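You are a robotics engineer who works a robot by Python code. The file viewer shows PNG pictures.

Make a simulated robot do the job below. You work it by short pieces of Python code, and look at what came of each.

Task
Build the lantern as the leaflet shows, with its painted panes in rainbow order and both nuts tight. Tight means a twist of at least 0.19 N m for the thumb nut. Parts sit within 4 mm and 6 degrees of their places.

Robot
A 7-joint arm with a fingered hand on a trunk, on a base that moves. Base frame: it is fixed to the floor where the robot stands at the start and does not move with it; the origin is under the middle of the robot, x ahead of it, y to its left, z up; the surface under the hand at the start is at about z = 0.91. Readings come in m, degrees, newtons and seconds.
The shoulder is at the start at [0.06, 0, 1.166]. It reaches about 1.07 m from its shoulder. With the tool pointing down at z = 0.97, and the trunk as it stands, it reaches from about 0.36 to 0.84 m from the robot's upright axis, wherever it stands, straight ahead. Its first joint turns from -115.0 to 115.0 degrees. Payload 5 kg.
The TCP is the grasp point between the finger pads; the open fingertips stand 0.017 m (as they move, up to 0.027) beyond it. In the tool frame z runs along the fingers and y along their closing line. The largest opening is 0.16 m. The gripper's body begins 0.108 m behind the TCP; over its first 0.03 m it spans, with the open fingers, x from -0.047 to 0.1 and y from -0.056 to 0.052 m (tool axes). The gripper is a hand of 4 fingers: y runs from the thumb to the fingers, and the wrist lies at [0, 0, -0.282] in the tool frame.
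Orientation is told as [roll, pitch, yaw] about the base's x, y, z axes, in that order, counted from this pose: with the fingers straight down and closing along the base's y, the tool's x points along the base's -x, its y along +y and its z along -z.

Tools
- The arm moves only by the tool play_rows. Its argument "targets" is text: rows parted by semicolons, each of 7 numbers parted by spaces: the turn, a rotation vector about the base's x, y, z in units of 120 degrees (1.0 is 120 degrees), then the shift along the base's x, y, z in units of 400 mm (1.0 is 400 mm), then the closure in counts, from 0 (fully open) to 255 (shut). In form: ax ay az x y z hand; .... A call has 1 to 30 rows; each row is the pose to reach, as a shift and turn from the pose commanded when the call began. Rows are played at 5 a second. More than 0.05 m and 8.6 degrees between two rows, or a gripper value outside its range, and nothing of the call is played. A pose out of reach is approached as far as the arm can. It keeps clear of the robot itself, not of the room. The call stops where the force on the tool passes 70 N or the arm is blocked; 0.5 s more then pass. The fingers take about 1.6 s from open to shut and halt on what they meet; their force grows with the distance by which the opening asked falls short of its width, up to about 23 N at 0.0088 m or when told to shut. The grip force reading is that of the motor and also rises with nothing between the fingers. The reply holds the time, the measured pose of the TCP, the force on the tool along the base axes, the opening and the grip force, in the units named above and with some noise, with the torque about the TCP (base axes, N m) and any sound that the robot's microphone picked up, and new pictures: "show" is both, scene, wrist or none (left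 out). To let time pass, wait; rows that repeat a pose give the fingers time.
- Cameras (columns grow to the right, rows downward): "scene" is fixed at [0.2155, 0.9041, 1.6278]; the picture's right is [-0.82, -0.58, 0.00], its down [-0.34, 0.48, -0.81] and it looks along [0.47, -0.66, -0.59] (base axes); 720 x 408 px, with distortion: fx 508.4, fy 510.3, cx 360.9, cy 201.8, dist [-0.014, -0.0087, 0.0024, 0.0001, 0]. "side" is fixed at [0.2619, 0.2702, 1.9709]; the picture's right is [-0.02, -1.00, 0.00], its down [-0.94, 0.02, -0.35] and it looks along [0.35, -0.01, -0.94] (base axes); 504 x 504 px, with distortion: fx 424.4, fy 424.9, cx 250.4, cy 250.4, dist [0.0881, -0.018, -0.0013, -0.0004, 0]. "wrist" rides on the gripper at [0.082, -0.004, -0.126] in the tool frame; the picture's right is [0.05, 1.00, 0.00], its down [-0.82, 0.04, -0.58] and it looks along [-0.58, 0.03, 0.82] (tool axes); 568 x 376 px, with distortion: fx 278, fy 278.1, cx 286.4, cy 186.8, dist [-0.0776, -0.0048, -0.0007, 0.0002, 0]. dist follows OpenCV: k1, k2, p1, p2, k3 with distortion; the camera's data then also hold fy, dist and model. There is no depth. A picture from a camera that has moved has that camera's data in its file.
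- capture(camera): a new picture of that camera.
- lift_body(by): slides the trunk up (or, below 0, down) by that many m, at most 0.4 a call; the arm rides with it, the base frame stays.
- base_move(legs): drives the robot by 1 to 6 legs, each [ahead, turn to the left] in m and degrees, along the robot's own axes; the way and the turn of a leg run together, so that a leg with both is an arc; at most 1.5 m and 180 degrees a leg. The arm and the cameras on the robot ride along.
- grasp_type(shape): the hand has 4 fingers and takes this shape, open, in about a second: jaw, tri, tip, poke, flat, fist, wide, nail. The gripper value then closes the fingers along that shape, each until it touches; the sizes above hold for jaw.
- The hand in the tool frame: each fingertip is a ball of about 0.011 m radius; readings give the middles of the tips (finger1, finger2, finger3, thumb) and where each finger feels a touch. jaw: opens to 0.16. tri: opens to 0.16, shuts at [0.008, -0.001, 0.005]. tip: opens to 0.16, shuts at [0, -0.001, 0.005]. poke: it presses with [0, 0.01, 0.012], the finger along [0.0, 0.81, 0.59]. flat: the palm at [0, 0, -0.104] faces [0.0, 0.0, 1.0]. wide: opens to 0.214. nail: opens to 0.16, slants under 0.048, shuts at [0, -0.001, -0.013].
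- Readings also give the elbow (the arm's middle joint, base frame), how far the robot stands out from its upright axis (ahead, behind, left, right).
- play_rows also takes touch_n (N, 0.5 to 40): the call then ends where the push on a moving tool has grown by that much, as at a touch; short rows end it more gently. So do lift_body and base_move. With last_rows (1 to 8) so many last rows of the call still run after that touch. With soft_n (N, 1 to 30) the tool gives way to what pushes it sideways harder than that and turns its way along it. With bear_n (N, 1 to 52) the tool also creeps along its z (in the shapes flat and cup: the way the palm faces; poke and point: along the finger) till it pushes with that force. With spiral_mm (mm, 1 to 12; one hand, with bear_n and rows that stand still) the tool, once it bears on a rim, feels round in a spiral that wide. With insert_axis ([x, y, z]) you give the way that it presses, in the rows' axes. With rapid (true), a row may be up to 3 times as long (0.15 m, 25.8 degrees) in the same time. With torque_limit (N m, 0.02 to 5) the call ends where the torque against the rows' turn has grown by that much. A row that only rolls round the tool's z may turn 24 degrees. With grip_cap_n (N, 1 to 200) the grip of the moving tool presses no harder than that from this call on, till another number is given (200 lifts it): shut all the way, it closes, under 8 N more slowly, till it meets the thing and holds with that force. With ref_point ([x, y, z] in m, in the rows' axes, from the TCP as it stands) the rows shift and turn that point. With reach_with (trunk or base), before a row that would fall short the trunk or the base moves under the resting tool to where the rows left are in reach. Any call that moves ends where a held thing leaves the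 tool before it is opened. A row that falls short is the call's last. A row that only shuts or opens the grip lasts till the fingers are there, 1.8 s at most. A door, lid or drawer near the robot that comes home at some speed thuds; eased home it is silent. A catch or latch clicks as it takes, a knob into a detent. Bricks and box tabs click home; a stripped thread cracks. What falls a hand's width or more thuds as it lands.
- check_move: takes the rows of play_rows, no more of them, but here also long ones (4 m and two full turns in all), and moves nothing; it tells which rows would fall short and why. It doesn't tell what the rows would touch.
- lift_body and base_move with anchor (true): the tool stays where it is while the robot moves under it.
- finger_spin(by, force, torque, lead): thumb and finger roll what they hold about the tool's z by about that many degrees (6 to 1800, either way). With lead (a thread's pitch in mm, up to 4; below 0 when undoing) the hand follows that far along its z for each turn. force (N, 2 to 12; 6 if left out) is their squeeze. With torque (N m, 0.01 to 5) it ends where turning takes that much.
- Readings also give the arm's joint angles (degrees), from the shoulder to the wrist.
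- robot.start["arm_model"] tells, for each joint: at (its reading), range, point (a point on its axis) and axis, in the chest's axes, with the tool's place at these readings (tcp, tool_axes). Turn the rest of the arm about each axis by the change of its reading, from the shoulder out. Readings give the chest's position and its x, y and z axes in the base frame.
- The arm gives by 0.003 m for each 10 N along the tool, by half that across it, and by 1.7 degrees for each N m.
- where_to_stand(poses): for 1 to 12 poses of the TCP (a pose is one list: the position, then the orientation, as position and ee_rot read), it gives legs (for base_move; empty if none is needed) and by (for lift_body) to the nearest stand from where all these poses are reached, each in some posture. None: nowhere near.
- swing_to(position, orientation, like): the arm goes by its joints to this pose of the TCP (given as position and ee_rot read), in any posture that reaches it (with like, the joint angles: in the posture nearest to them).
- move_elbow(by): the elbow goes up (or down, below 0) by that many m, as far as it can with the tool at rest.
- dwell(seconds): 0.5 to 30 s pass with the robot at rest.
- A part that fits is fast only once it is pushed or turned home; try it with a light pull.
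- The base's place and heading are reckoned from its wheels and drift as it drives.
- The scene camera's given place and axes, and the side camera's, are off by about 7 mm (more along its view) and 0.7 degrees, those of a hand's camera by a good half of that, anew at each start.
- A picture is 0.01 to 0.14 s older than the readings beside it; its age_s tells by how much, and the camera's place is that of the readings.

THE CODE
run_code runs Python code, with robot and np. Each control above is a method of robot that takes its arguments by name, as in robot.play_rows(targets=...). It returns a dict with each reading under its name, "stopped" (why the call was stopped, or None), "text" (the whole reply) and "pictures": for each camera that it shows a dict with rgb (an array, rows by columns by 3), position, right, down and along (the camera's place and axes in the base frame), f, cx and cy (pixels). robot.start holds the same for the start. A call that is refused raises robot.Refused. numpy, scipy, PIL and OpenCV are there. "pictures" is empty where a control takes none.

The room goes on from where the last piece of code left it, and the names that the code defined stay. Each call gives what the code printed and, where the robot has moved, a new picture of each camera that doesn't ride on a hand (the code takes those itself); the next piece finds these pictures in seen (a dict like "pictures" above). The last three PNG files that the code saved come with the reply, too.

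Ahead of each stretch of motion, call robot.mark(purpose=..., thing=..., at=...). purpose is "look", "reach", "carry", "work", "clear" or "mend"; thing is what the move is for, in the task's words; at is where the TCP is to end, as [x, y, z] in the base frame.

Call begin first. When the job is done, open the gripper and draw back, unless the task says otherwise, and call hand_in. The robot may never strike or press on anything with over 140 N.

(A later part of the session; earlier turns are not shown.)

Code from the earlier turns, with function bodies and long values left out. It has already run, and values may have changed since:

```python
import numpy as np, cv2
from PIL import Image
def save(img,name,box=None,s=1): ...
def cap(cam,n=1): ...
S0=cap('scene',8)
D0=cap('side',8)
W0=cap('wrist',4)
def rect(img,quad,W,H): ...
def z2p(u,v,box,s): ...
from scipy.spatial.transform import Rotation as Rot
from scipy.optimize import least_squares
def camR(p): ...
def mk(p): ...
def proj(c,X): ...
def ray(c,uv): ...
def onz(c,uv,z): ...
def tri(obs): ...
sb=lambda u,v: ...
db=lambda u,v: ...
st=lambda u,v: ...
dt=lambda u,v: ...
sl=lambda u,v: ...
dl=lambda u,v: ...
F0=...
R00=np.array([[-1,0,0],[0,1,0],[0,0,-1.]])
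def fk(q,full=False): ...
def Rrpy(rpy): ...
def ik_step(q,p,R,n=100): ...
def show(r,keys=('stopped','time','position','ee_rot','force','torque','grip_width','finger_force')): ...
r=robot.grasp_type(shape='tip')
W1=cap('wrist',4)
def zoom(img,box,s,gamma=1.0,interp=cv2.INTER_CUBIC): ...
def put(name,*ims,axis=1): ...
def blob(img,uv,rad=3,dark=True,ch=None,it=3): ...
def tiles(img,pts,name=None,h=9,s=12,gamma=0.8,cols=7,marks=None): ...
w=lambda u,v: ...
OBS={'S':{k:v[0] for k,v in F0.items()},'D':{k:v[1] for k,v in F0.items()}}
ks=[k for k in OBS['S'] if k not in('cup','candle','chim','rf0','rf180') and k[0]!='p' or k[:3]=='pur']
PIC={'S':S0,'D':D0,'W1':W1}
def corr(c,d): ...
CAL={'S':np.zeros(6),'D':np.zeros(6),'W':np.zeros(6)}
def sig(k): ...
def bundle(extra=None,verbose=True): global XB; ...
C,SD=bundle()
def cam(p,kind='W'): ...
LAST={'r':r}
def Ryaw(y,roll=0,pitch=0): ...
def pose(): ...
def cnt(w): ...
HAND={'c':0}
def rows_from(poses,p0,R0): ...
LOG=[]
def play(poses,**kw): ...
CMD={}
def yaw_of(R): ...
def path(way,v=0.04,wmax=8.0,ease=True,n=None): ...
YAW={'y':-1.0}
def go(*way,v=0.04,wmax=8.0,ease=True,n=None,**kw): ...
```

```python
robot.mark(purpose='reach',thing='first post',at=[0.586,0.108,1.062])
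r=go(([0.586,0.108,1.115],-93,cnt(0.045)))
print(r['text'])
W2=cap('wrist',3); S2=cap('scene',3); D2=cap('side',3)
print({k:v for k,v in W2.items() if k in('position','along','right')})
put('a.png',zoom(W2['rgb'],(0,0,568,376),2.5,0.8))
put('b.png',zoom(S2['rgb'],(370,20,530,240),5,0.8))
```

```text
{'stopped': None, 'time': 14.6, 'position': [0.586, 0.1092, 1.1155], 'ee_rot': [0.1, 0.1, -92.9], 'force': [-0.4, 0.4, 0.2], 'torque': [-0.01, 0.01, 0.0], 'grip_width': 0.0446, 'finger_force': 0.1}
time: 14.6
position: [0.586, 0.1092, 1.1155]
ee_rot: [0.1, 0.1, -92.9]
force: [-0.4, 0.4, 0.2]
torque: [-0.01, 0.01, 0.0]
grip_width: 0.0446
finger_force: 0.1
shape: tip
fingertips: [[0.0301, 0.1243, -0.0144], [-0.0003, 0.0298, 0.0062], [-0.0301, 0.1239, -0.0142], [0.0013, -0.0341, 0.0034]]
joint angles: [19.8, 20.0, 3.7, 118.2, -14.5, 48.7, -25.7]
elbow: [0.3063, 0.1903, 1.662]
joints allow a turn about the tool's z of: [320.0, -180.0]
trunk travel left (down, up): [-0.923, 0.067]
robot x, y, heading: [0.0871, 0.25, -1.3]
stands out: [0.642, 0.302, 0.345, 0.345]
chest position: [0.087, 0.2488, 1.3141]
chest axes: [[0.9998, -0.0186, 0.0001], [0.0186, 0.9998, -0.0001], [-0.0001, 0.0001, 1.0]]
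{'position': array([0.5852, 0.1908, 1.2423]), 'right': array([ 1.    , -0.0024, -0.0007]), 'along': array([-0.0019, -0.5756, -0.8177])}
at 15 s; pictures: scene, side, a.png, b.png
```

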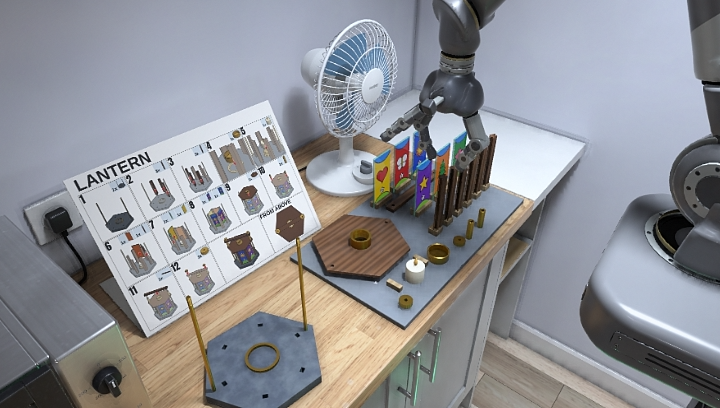

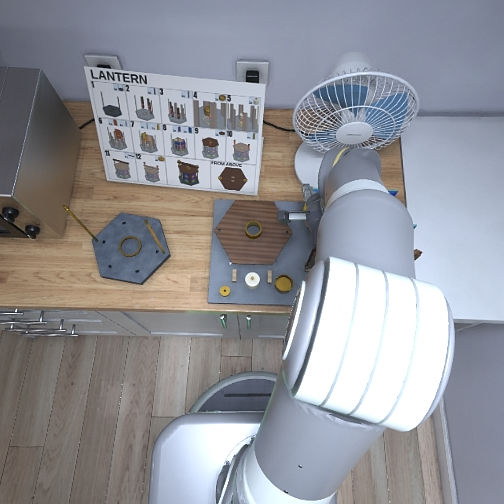

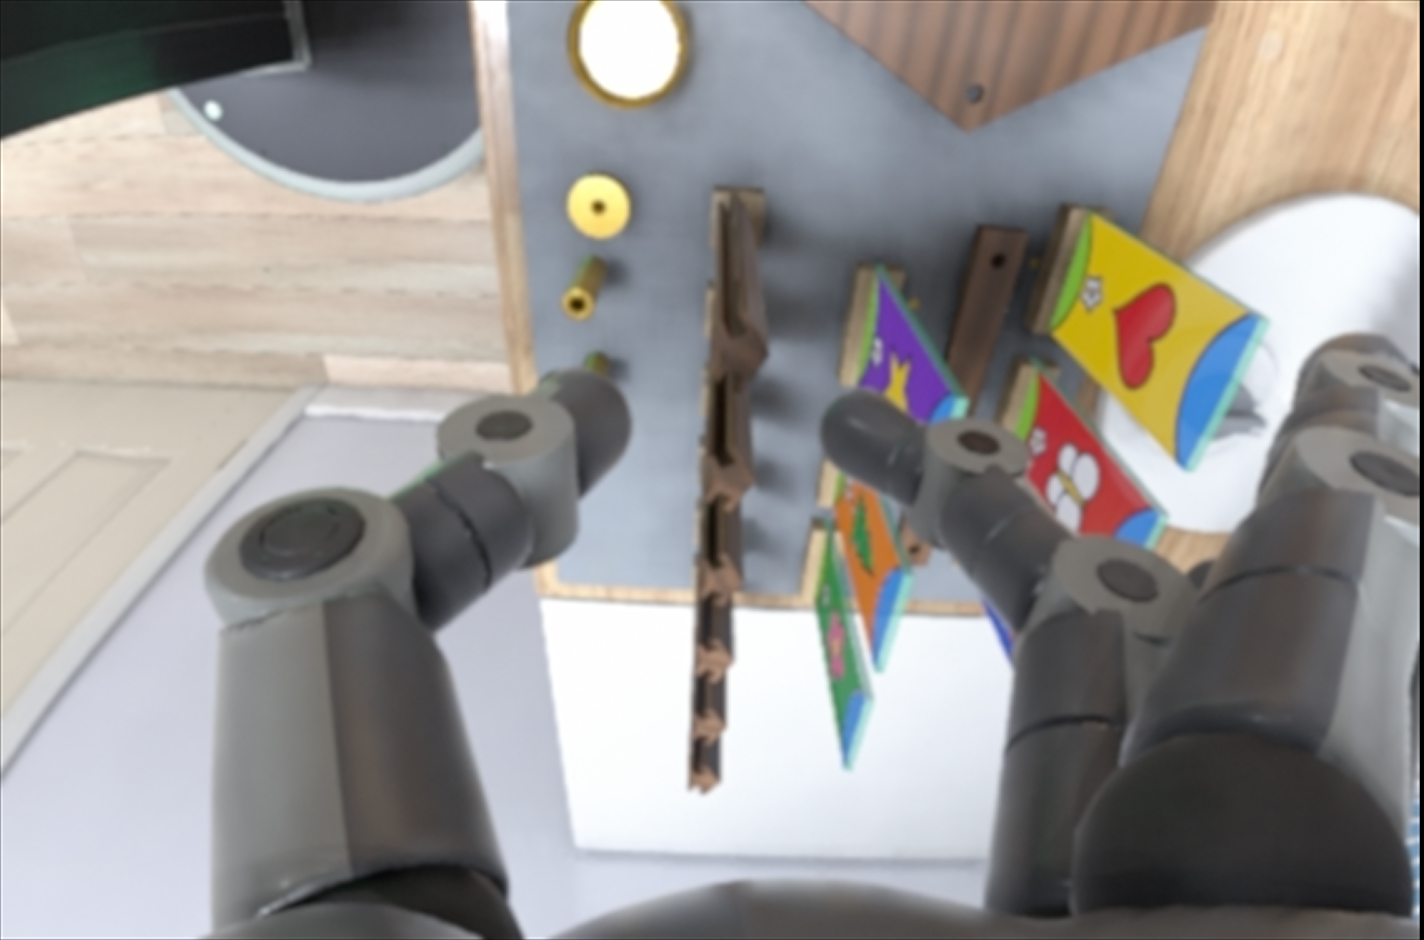

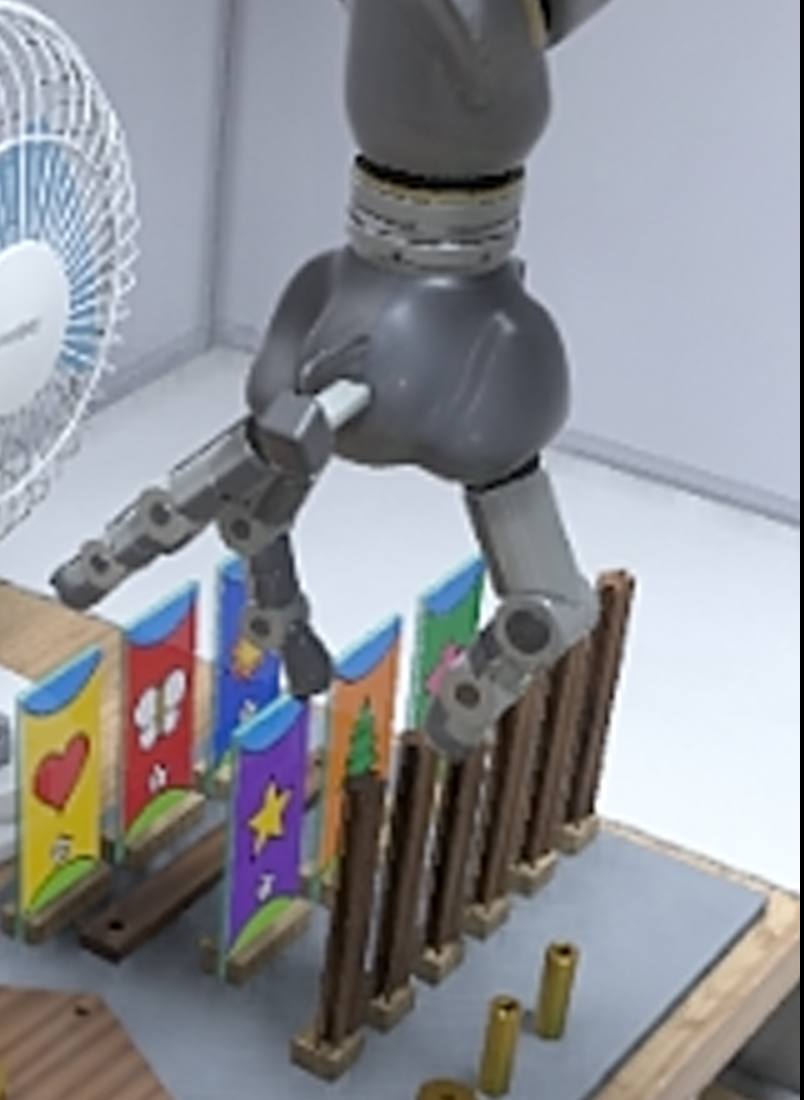

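```python
def rl(img,sig=1.1,n=25):
    f=(np.float32(img)/255)**2.2+1e-3; u=f.copy(); G=lambda a:cv2.GaussianBlur(a,(0,0),sig)
    for i in range(n): u*=G(f/G(u))
    return 255*np.clip(u-1e-3,0,1)**(1/2.2)
W2s=rl(W2['rgb'])
put('a.png',zoom(W2s,(270,65,325,165),10,0.55),zoom(W2s,(265,165,320,265),10,0.55))
PIC['W2']=W2
OBS['W2']={'nutB':blob(W2['rgb'],w(598,207),4),'spA':blob(W2['rgb'],w(577,303),3.5),'roofhR':blob(W2['rgb'],w(974,94),5),'barhL':blob(W2['rgb'],w(997,261),4),
'yelL':w(1267,316),'yelR':w(1193,470),'redL':w(1164,513),'purL':w(964,398),'oraL':w(909,571),'oraR':w(880,671),'grnL':w(869,696),'grnR':w(849,769),'trayFR':w(559,585)}
tiles(W2s,OBS['W2'],'b.png',h=9,s=10,cols=7)
C,SD=bundle()
for k in ['h0','h120','h180','h240','h300','rod0','rod180','p0','p1','p2','p3','p4','p5','trayFL','nutA']: print(k,XB[k],(SD[k]*1e3).round(1))
```

```text
S [-4.5 -1.4  2.6] [ 0.06 -0.11 -0.39] +- [3.5 3.4 4.4] [0.15 0.17 0.18]
D [ 0.3 -0.8 -0.5] [-0.49  0.18  0.04] +- [3.2 3.2 4.3] [0.18 0.17 0.2 ]
W [-3.1 -0.9 -0.4] [ 0.01 -0.13 -0.24] +- [1.1 2.1 2.8] [0.14 0.16 0.19]
S rms 0.24 []
D rms 0.19 []
W1 rms 0.27 []
W2 rms 0.35 []
h0 [0.6417 0.5008 0.9276] [1.8 2.  3.8]
h120 [0.7244 0.5913 0.9276] [2.2 2.4 3.8]
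h180 [0.6717 0.6393 0.9276] [2.3 2.5 3.8]
h240 [0.6042 0.6178 0.9276] [2.1 2.4 3.8]
h300 [0.5892 0.5484 0.9276] [1.9 2.2 3.8]
rod0 [0.638  0.4832 1.133 ] [2.  2.  3.7]
rod180 [0.6757 0.6567 1.1347] [2.5 2.6 3.7]
p0 [0.5873 0.1056 1.0645] [2.2 2.7 4.8]
p1 [0.5859 0.0611 1.0638] [2.2 2.8 4.9]
p2 [0.5826 0.0184 1.066 ] [2.2 2.9 4.9]
p3 [ 0.58   -0.0256  1.0663] [2.3 3.1 5. ]
p4 [ 0.5779 -0.0698  1.0659] [2.3 3.2 5.1]
p5 [ 0.5754 -0.1146  1.0652] [2.4 3.4 5.2]
trayFL [0.5051 0.3688 0.9181] [1.5 1.7 3.8]
nutA [0.5311 0.3255 0.9323] [1.2 1.4 3.7]
at 15 s; pictures: a.png, b.png
```

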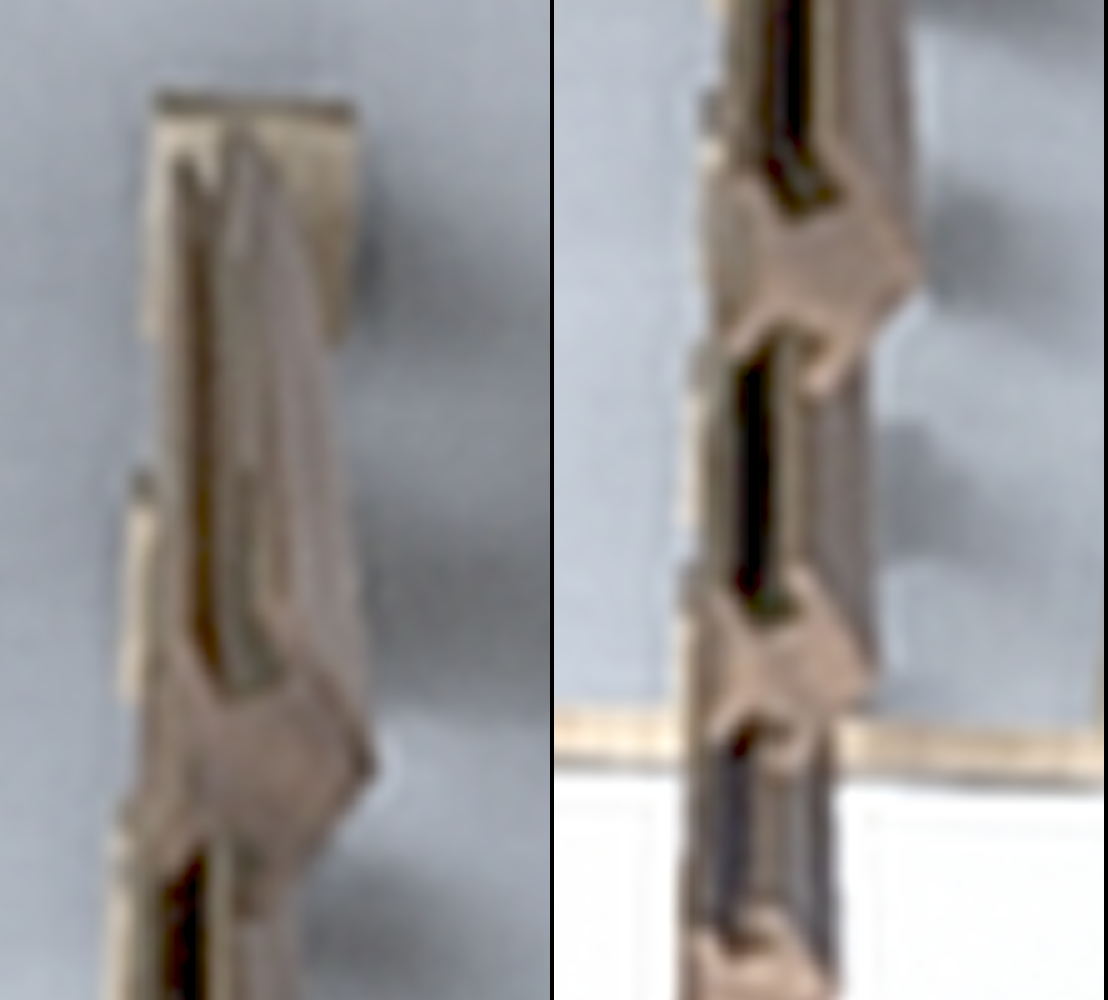

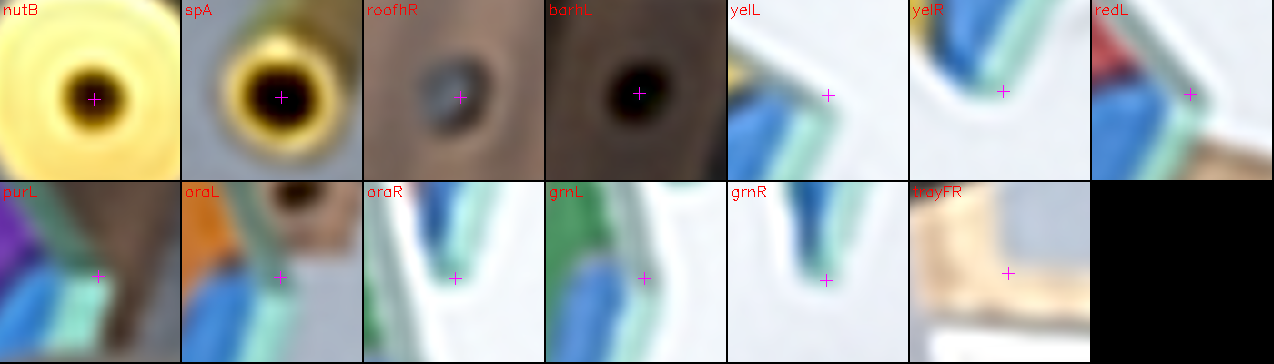

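```python
def ortho(img,c,O,U,V,hu,hv,ppm=20,gamma=0.7,grid=5,stretch=False):
    """view of plane O+u U+v V (mm); u to the right, v up"""
    u=np.arange(-hu*ppm,hu*ppm+1)/ppm; v=-np.arange(-hv*ppm,hv*ppm+1)/ppm
    X=np.array(O)+1e-3*(u[None,:,None]*np.array(U,float)+v[:,None,None]*np.array(V,float))
    m=np.float32(proj(c,X)); o=cv2.remap(np.float32(img),m[...,0],m[...,1],cv2.INTER_CUBIC).clip(0,255)
    o=255*(o/255)**gamma
    if stretch:
        lo,hi=np.percentile(o,[1,97]); o=((o-lo)/(hi-lo)*255).clip(0,255)
    o=o.astype(np.uint8).copy()
    if grid:
        for a in np.arange(-(hu//grid)*grid,hu+1e-6,grid):
            for b in np.arange(-(hv//grid)*grid,hv+1e-6,grid):
                cv2.drawMarker(o,(int(round((a+hu)*ppm)),int(round((hv-b)*ppm))),(0,255,255) if (a or b) else (255,0,0),cv2.MARKER_CROSS,5 if (a or b) else 13,1)
    return o
def ang(a): return np.array([np.cos(np.radians(a)),np.sin(np.radians(a)),0])
print(np.degrees(np.arctan2(*(XB['p0']-XB['p5'])[[1,0]])))
T=[]
for k in ['p0','p1','p2']:
    O=XB[k].copy(); O[2]=1.065
    T.append(ortho(W2s,C['W2'],O,ang(-3),ang(87),14,16,16,0.6,stretch=True))
put('a.png',*T)
```

```text
86.89425498775987
at 15 s; pictures: a.png
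```

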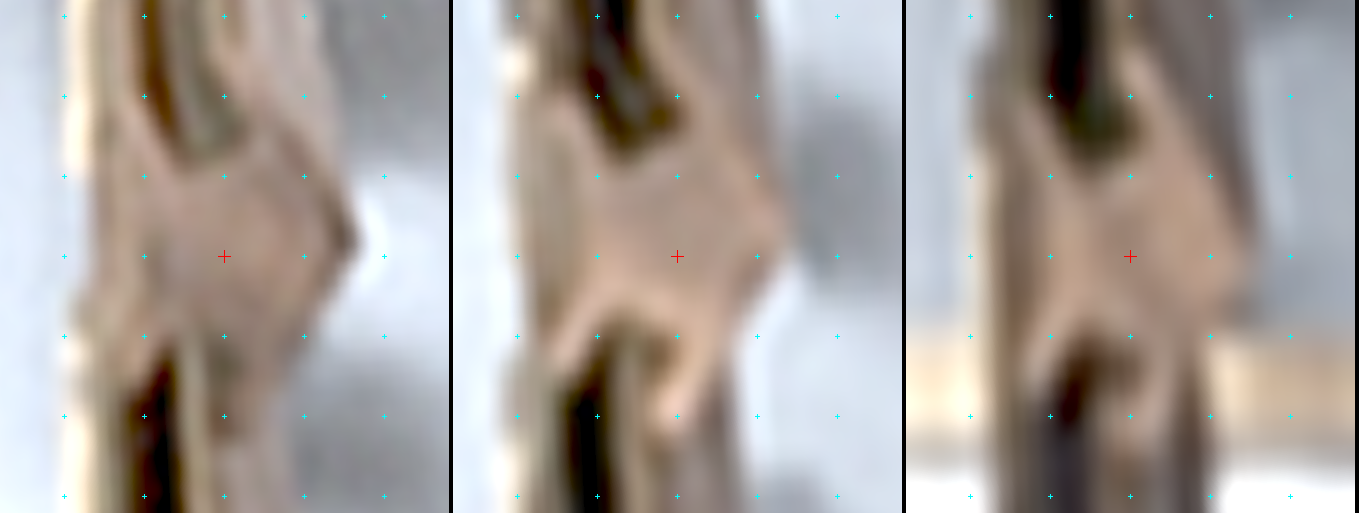

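```python
def Rof(yaw,tx=0,ty=0): return R00@Rot.from_euler('ZXY',[-yaw,tx,ty],degrees=True).as_matrix()
def unR(R,near=0):
    a=Rot.from_matrix(R00.T@R).as_euler('ZXY',degrees=True); y=-a[0]; y+=360*round((near-y)/360); return np.array([y,a[1],a[2]])
assert np.allclose(Rof(-93),Ryaw(-93))
def path(way,v=0.04,wmax=8.0,ease=True,n=None):
    P=np.array(way,float)
    d=np.maximum(np.linalg.norm(np.diff(P[:,:3],axis=0),axis=1)/v,np.linalg.norm(np.diff(P[:,3:6],axis=0),axis=1)/wmax); d=np.maximum(d,1e-3)
    s=np.r_[0,np.cumsum(d)]
    if n is None: n=int(np.ceil(s[-1]-1e-6))+(2 if ease else 0)
    st=np.ones(n)
    if ease and n>=4: st[0]=st[-1]=0.35; st[1]=st[-2]=0.75
    u=np.cumsum(st)/st.sum()*s[-1]
    Q=np.array([np.interp(u,s,P[:,i]) for i in range(7)]).T
    return [(q[:3],Rof(*q[3:6]),q[6]) for q in Q]
def cur(): return np.r_[CMD['p'],unR(CMD['R'],YAW['y']),HAND['c']]
def WP(p,o=None,c=None):
    s=cur(); o=s[3:6] if o is None else np.r_[o,np.zeros(3)][:3]
    return np.r_[p,o,s[6] if c is None else c]
def go(*way,v=0.04,wmax=8.0,ease=True,n=None,quiet=False,**kw):
    rows=path([cur()]+list(way),v,wmax,ease,n)
    for i in range(0,len(rows),30):
        r=play(rows[i:i+30],**kw)
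        if r['stopped']: break
    YAW['y']=way[-1][3]
    if not quiet: show(r)
    return r
PC=np.array([0.0005,-0.0012,0.005])
def tcp_for(pt,o,pc=None): return np.array(pt)-Rof(*o)@(PC if pc is None else pc)
O0=XB['p0']+0.0024*ang(-3)+0.0006*ang(87); O0[2]=1.065; print(O0)
o=(-93,-3.8,0)
t=tcp_for(O0-0.0008*ang(-3)-[0,0,0.012],o); print(t)
r=go(WP(t,o,cnt(0.034)),v=0.02)
print(r['fingertips'])
W3=cap('wrist',3); S3=cap('scene',3); W3s=rl(W3['rgb'])
put('a.png',zoom(W3s,(200,40,400,260),5,0.6),zoom(S3['rgb'],(410,140,480,245),8,0.7))
```

```text
[0.5898 0.106  1.065 ]
[0.5898 0.1055 1.0581]
{'stopped': None, 'time': 16.1, 'position': [0.5902, 0.1069, 1.0577], 'ee_rot': [3.7, 0.1, -93.0], 'force': [-0.7, 0.2, 0.7], 'torque': [0.0, 0.02, -0.01], 'grip_width': 0.0327, 'finger_force': 0.1}
[[0.0295, 0.1224, -0.0139], [0.0, 0.0266, 0.0061], [-0.0304, 0.1227, -0.0132], [0.0005, -0.0284, 0.0045]]
at 16 s; pictures: scene, side, a.png
```

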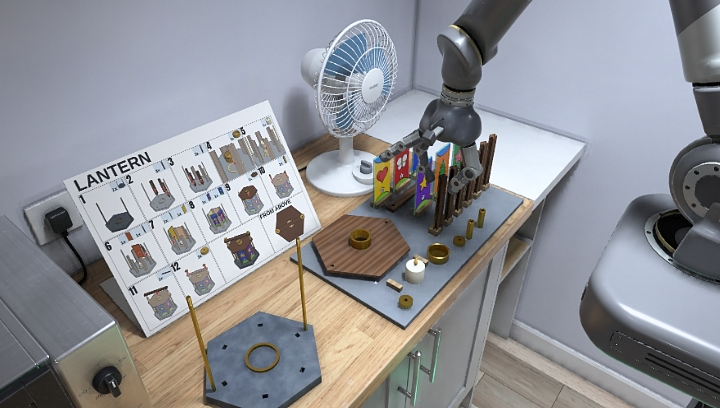

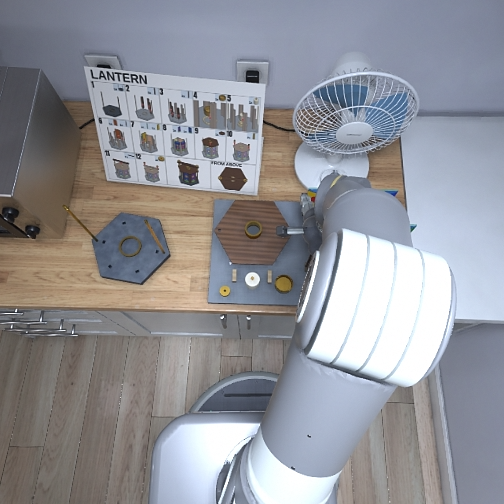

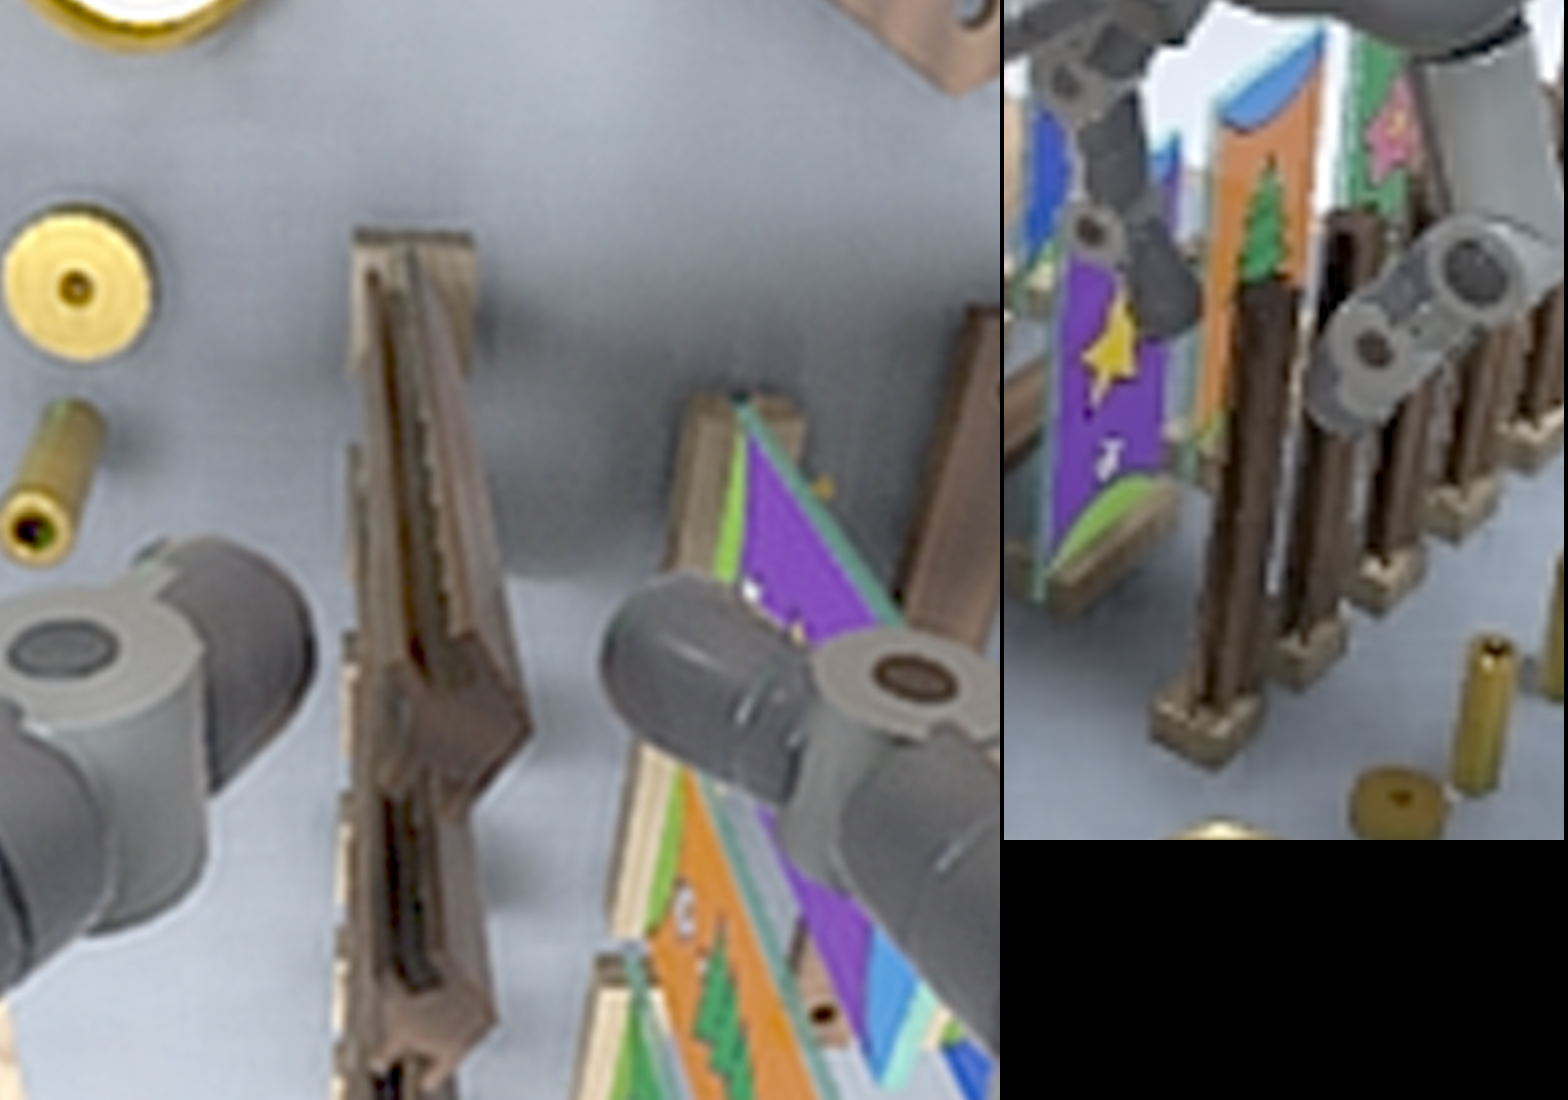

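```python
f3=lambda u,v:np.array(z2p(u,v,(200,40),5))
f2=lambda u,v:np.array(z2p(u,v,(270,65),10)); f2b=lambda u,v:np.array(z2p(u-554,v,(265,165),10))
PIC['W3']=W3; POSE={'W3':(pose(),r['fingertips'])}
OBS['W3']={'nutB':blob(W3['rgb'],f3(76,288),5),'spA':blob(W3['rgb'],f3(33,530),4.5),'roofhR':blob(W3['rgb'],f3(973,8),6),'barhR':blob(W3['rgb'],f3(821,1015),3.2),'oraL':f3(894,1088)*0+f3(894,1088),
 'ap0':f3(533,730),'ap1':f3(497,1019)}
OBS['W3']['purR']=OBS['W3'].pop('oraL')
OBS['W2'].update({'ap0':f2(379,765),'ap1':f2b(922,272),'barhR':blob(W2['rgb'],w(914,549),3)})
C,SD=bundle()
for k in ['ap0','ap1','p0','p1','trayFL','h0']: print(k,XB[k],(SD[k]*1e3).round(1))
def overlay(img,c,box,s,lines=(),circs=(),pts=(),gamma=0.7):
    o=zoom(img,box,s,gamma).copy(); T=lambda X:np.int32(np.round(((proj(c,X)-box[:2]+0.5)*s-0.5)*16))
    for L in lines:
        L=np.array(L); L=np.concatenate([np.linspace(a,b,6) for a,b in zip(L[:-1],L[1:])])
        cv2.polylines(o,[T(L)],False,(0,255,255),1,cv2.LINE_AA,4)
    for X,rad in circs:
        d=X-c['t']; D=np.linalg.norm(d); d/=D; a=np.cross(d,[0.3,0.2,1]); a/=np.linalg.norm(a); b=np.cross(d,a); th=np.linspace(0,2*np.pi,50)[:,None]
        cv2.polylines(o,[T(X+rad/np.sqrt(1-(rad/D)**2)*(a*np.cos(th)+b*np.sin(th)))],False,(255,0,255),1,cv2.LINE_AA,4)
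    for X in pts: cv2.drawMarker(o,tuple(int(v) for v in T(np.array(X))//16),(255,0,0),cv2.MARKER_CROSS,9,1)
    return o
p,R=pose(); tips=[p+R@np.array(t) for t in r['fingertips']]
print('cam in tool',R.T@(np.array(W3['position'])-p), tips[1],tips[3])
ap=XB['ap0']
L=[[ap,ap-[0,0,0.135]]]
put('a.png',overlay(W3s,C['W3'],(200,60,400,230),5,L,[(t,0.011) for t in tips],[tips[1],tips[3]]),overlay(S3['rgb'],C['S'],(410,140,480,245),8,L,[(t,0.011) for t in tips]))
```

```text
S [-4.  -2.9  3. ] [ 0.11 -0.13 -0.33] +- [3.4 3.3 4. ] [0.14 0.17 0.17]
D [ 0.2 -0.8 -1.5] [-0.42  0.21  0.06] +- [3.1 3.2 4. ] [0.17 0.17 0.2 ]
W [-3.5  0.2 -1.9] [-0.04 -0.1  -0.23] +- [1.1 2.  2.7] [0.14 0.16 0.19]
S rms 0.25 []
D rms 0.18 []
W1 rms 0.28 []
W2 rms 0.31 []
W3 rms 0.11 []
ap0 [0.596  0.1062 1.0673] [0.8 1.9 4.1]
ap1 [0.5934 0.0618 1.0664] [0.8 2.4 4. ]
p0 [0.5875 0.1054 1.0669] [2.2 2.7 4.7]
p1 [0.5861 0.061  1.0661] [2.2 2.8 4.8]
trayFL [0.5057 0.3683 0.9207] [1.5 1.6 3.6]
h0 [0.6421 0.5    0.9303] [1.8 1.8 3.5]
cam in tool [ 0.0818 -0.0042 -0.1266] [0.6171 0.1055 1.0533] [0.5622 0.1089 1.0514]
at 16 s; pictures: a.png
```

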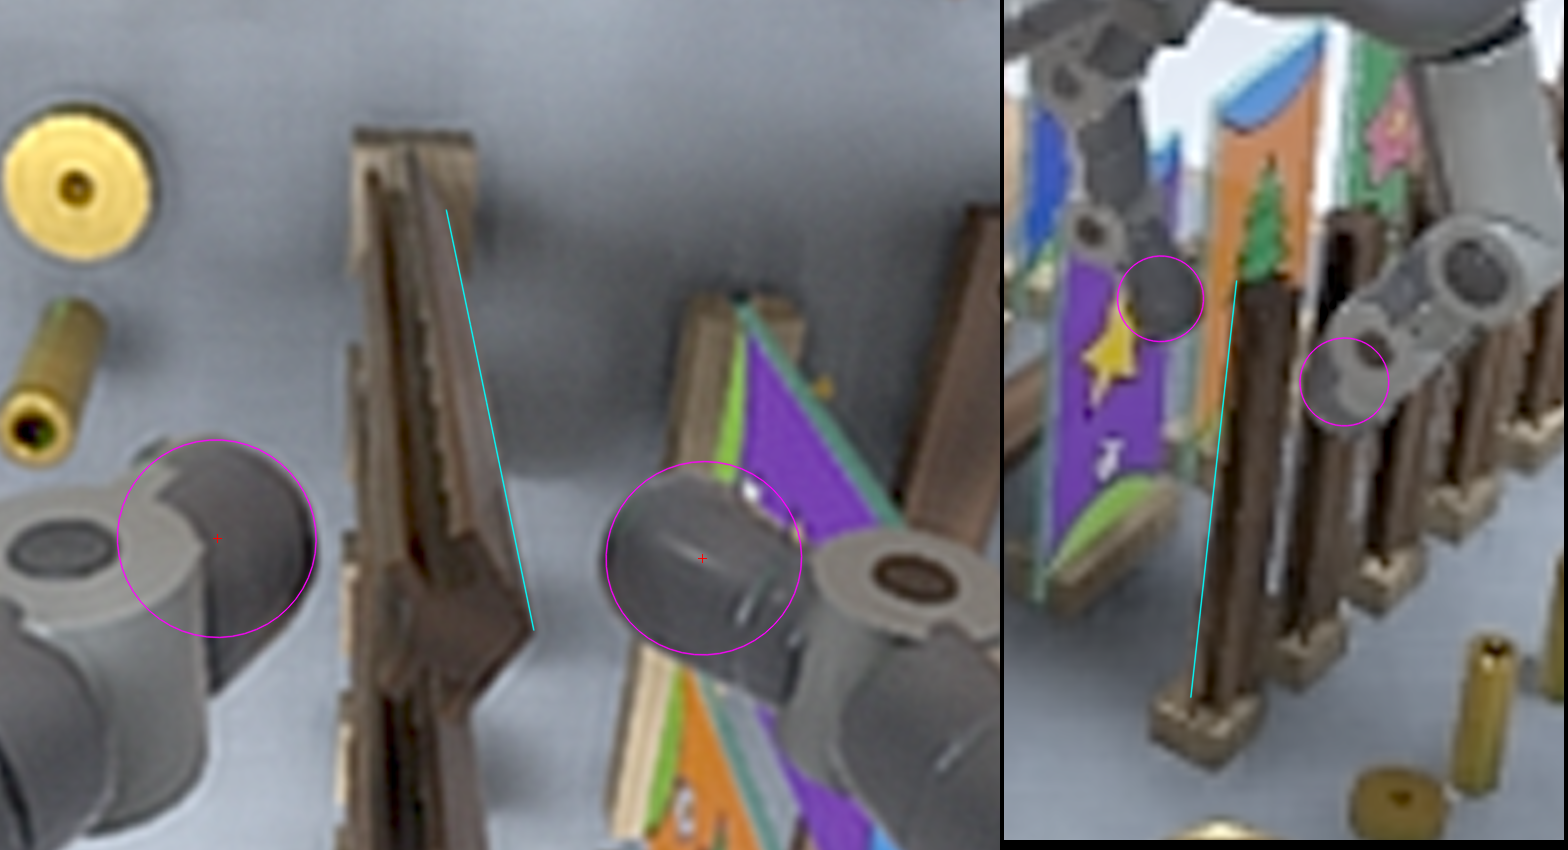

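```python
def grip(ws,**kw):
    r=play([(CMD['p'],CMD['R'],cnt(x)) for x in ws],**kw); show(r); print(r['fingertips'],{k:v for k,v in r.items() if 'touch' in k or 'sound' in k or 'feel' in k}); return r
r=grip([0.022,0.014,0.008,0.0,0.0],grip_cap_n=16)
print(r['text'])
W4=cap('wrist',3); S4=cap('scene',3); W4s=rl(W4['rgb'])
p,R=pose(); tips=[p+R@np.array(t) for t in r['fingertips']]
put('a.png',overlay(W4s,cam(W4),(200,60,400,230),5,L,[(t,0.011) for t in tips],[tips[1],tips[3]]),overlay(S4['rgb'],C['S'],(410,140,480,245),8,L,[(t,0.011) for t in tips]))
```

```text
{'stopped': None, 'time': 18.2, 'position': [0.5906, 0.1071, 1.058], 'ee_rot': [3.8, 0.1, -93.0], 'force': [0.5, -0.6, -0.5], 'torque': [-0.01, 0.0, -0.01], 'grip_width': 0.016, 'finger_force': 15.9}
[[0.0299, 0.1016, 0.001], [0.0002, 0.013, 0.0043], [-0.0296, 0.1048, 0.0002], [-0.0003, -0.0174, 0.0027]] {'touch': [None, [-0.0002, 0.006, 0.0038], None, [0.0005, -0.009, 0.0029]]}
time: 18.2
position: [0.5906, 0.1071, 1.058]
ee_rot: [3.8, 0.1, -93.0]
force: [0.5, -0.6, -0.5]
mean force: [0.0, 0.15, -0.19]
torque: [-0.01, 0.0, -0.01]
grip_width: 0.016
finger_force: 15.9
shape: tip
fingertips: [[0.0299, 0.1016, 0.001], [0.0002, 0.013, 0.0043], [-0.0296, 0.1048, 0.0002], [-0.0003, -0.0174, 0.0027]]
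touch: [-, [-0.0002, 0.006, 0.0038], -, [0.0005, -0.009, 0.0029]]
joint angles: [20.7, 25.2, 4.1, 121.8, -10.1, 34.2, -22.7]
elbow: [0.3341, 0.1775, 1.6454]
joints allow a turn about the tool's z of: [300.0, -190.0]
trunk travel left (down, up): [-0.923, 0.067]
robot x, y, heading: [0.0871, 0.25, -1.3]
stands out: [0.625, 0.302, 0.345, 0.345]
chest position: [0.0872, 0.2487, 1.3141]
chest axes: [[0.9998, -0.0186, -0.0001], [0.0186, 0.9998, 0.0], [0.0001, 0.0, 1.0]]
at 18 s; pictures: scene, side, a.png
```

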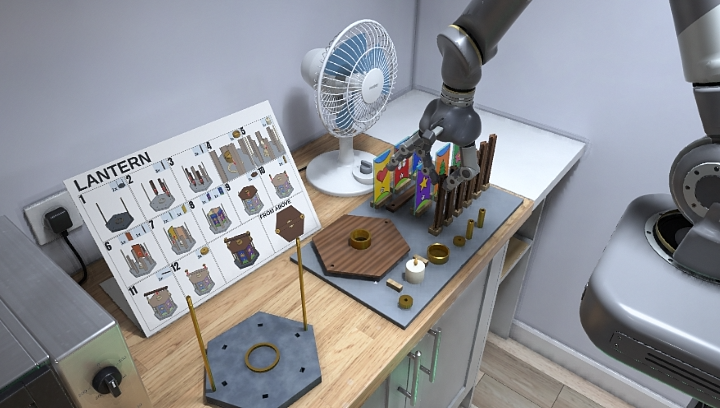

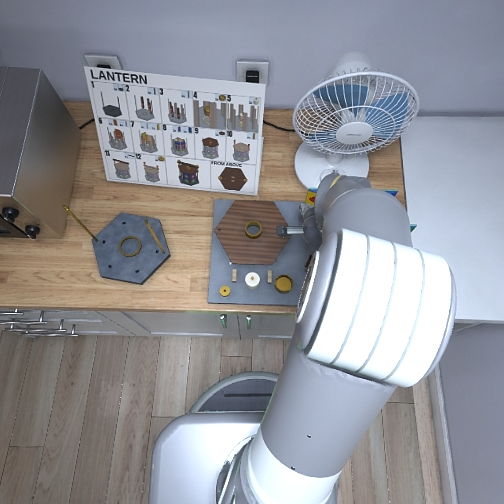

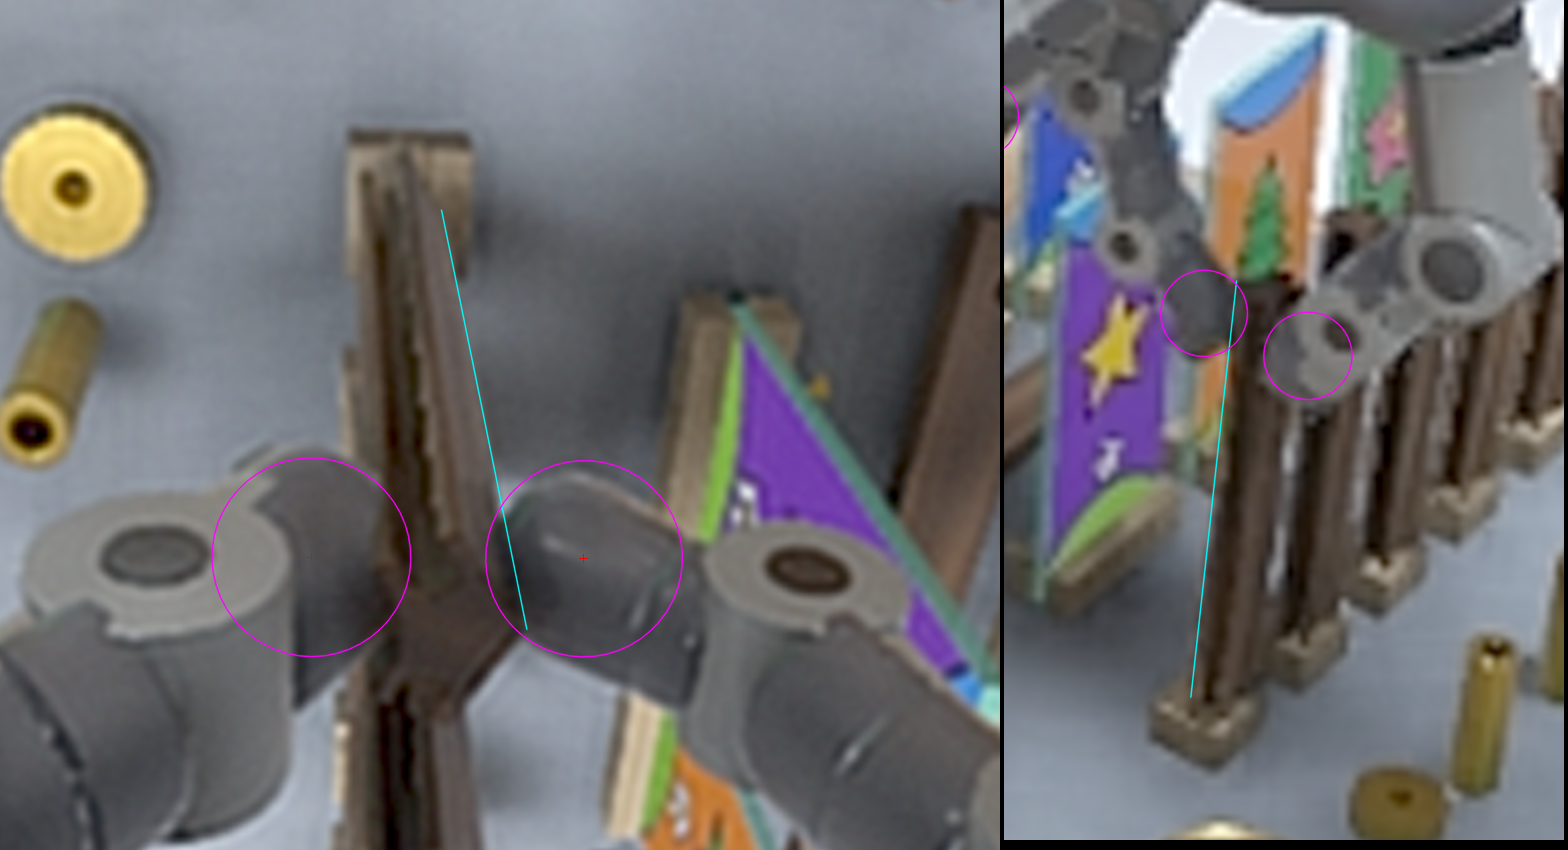

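```python
def fitbase():
    ks=[k for k in XB if k[0]=='h' and k[1:].isdigit()]
    def res(x): return np.concatenate([(x[:3]+x[4]*ang(x[3]+int(k[1:]))-XB[k])*1e3 for k in ks])
    s=least_squares(res,[0.657,0.57,0.93,-102,0.07]); print('base',s.x,'res',np.abs(s.fun).max().round(2)); return s.x
B=fitbase()
def hole(a): return B[:3]+B[4]*ang(B[3]+a)
CMD['p'],CMD['R']=pose()
G0=(pose(),XB['ap0'].copy())
s=cur(); dy=B[3]+120+3.1
o=(s[3]+dy,s[4],s[5]); h=hole(120); print(o,h)
robot.mark(purpose='carry',thing='first post',at=[h[0],h[1],1.06])
r=go(WP(s[:3]+[0,0,0.022]),v=0.008,ease=False,quiet=True)
r=go(WP([0.60,0.13,1.14]),WP([0.66,0.30,1.17],(s[3]+dy*0.4,s[4],s[5])),WP([0.72,0.48,1.165],(s[3]+dy*0.85,s[4],s[5])),WP([h[0],h[1]-0.01,1.14],o),WP([h[0],h[1],1.115],o),WP([h[0],h[1],1.085],o))
print(r['fingertips'],r.get('touch'))
W5=cap('wrist',3); S5=cap('scene',3); W5s=rl(W5['rgb'])
put('a.png',zoom(W5s,(0,0,568,376),2.5,0.7))
put('b.png',zoom(W5s,(240,50,340,200),7,0.6),zoom(S5['rgb'],(180,220,260,350),8,0.7))
```

```text
base [   0.6571    0.5691    0.9303 -102.3465    0.0708] res 0.26
(np.float64(-72.2531748394496), np.float64(-3.7999942037694434), np.float64(0.1002203371410339)) [0.7246 0.5905 0.9303]
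{'stopped': None, 'time': 23.1, 'position': [0.7257, 0.5893, 1.0859], 'ee_rot': [3.7, -0.1, -72.3], 'force': [-0.1, -0.3, 0.1], 'torque': [-0.02, 0.05, 0.0], 'grip_width': 0.0162, 'finger_force': 16.1}
[[0.0307, 0.1, 0.0038], [0.0002, 0.013, 0.0043], [-0.0304, 0.0951, 0.0041], [-0.0003, -0.0174, 0.0027]] [None, [-0.0001, 0.0064, 0.0043], None, [0.0002, -0.0082, 0.0032]]
at 23 s; pictures: scene, side, a.png, b.png
```

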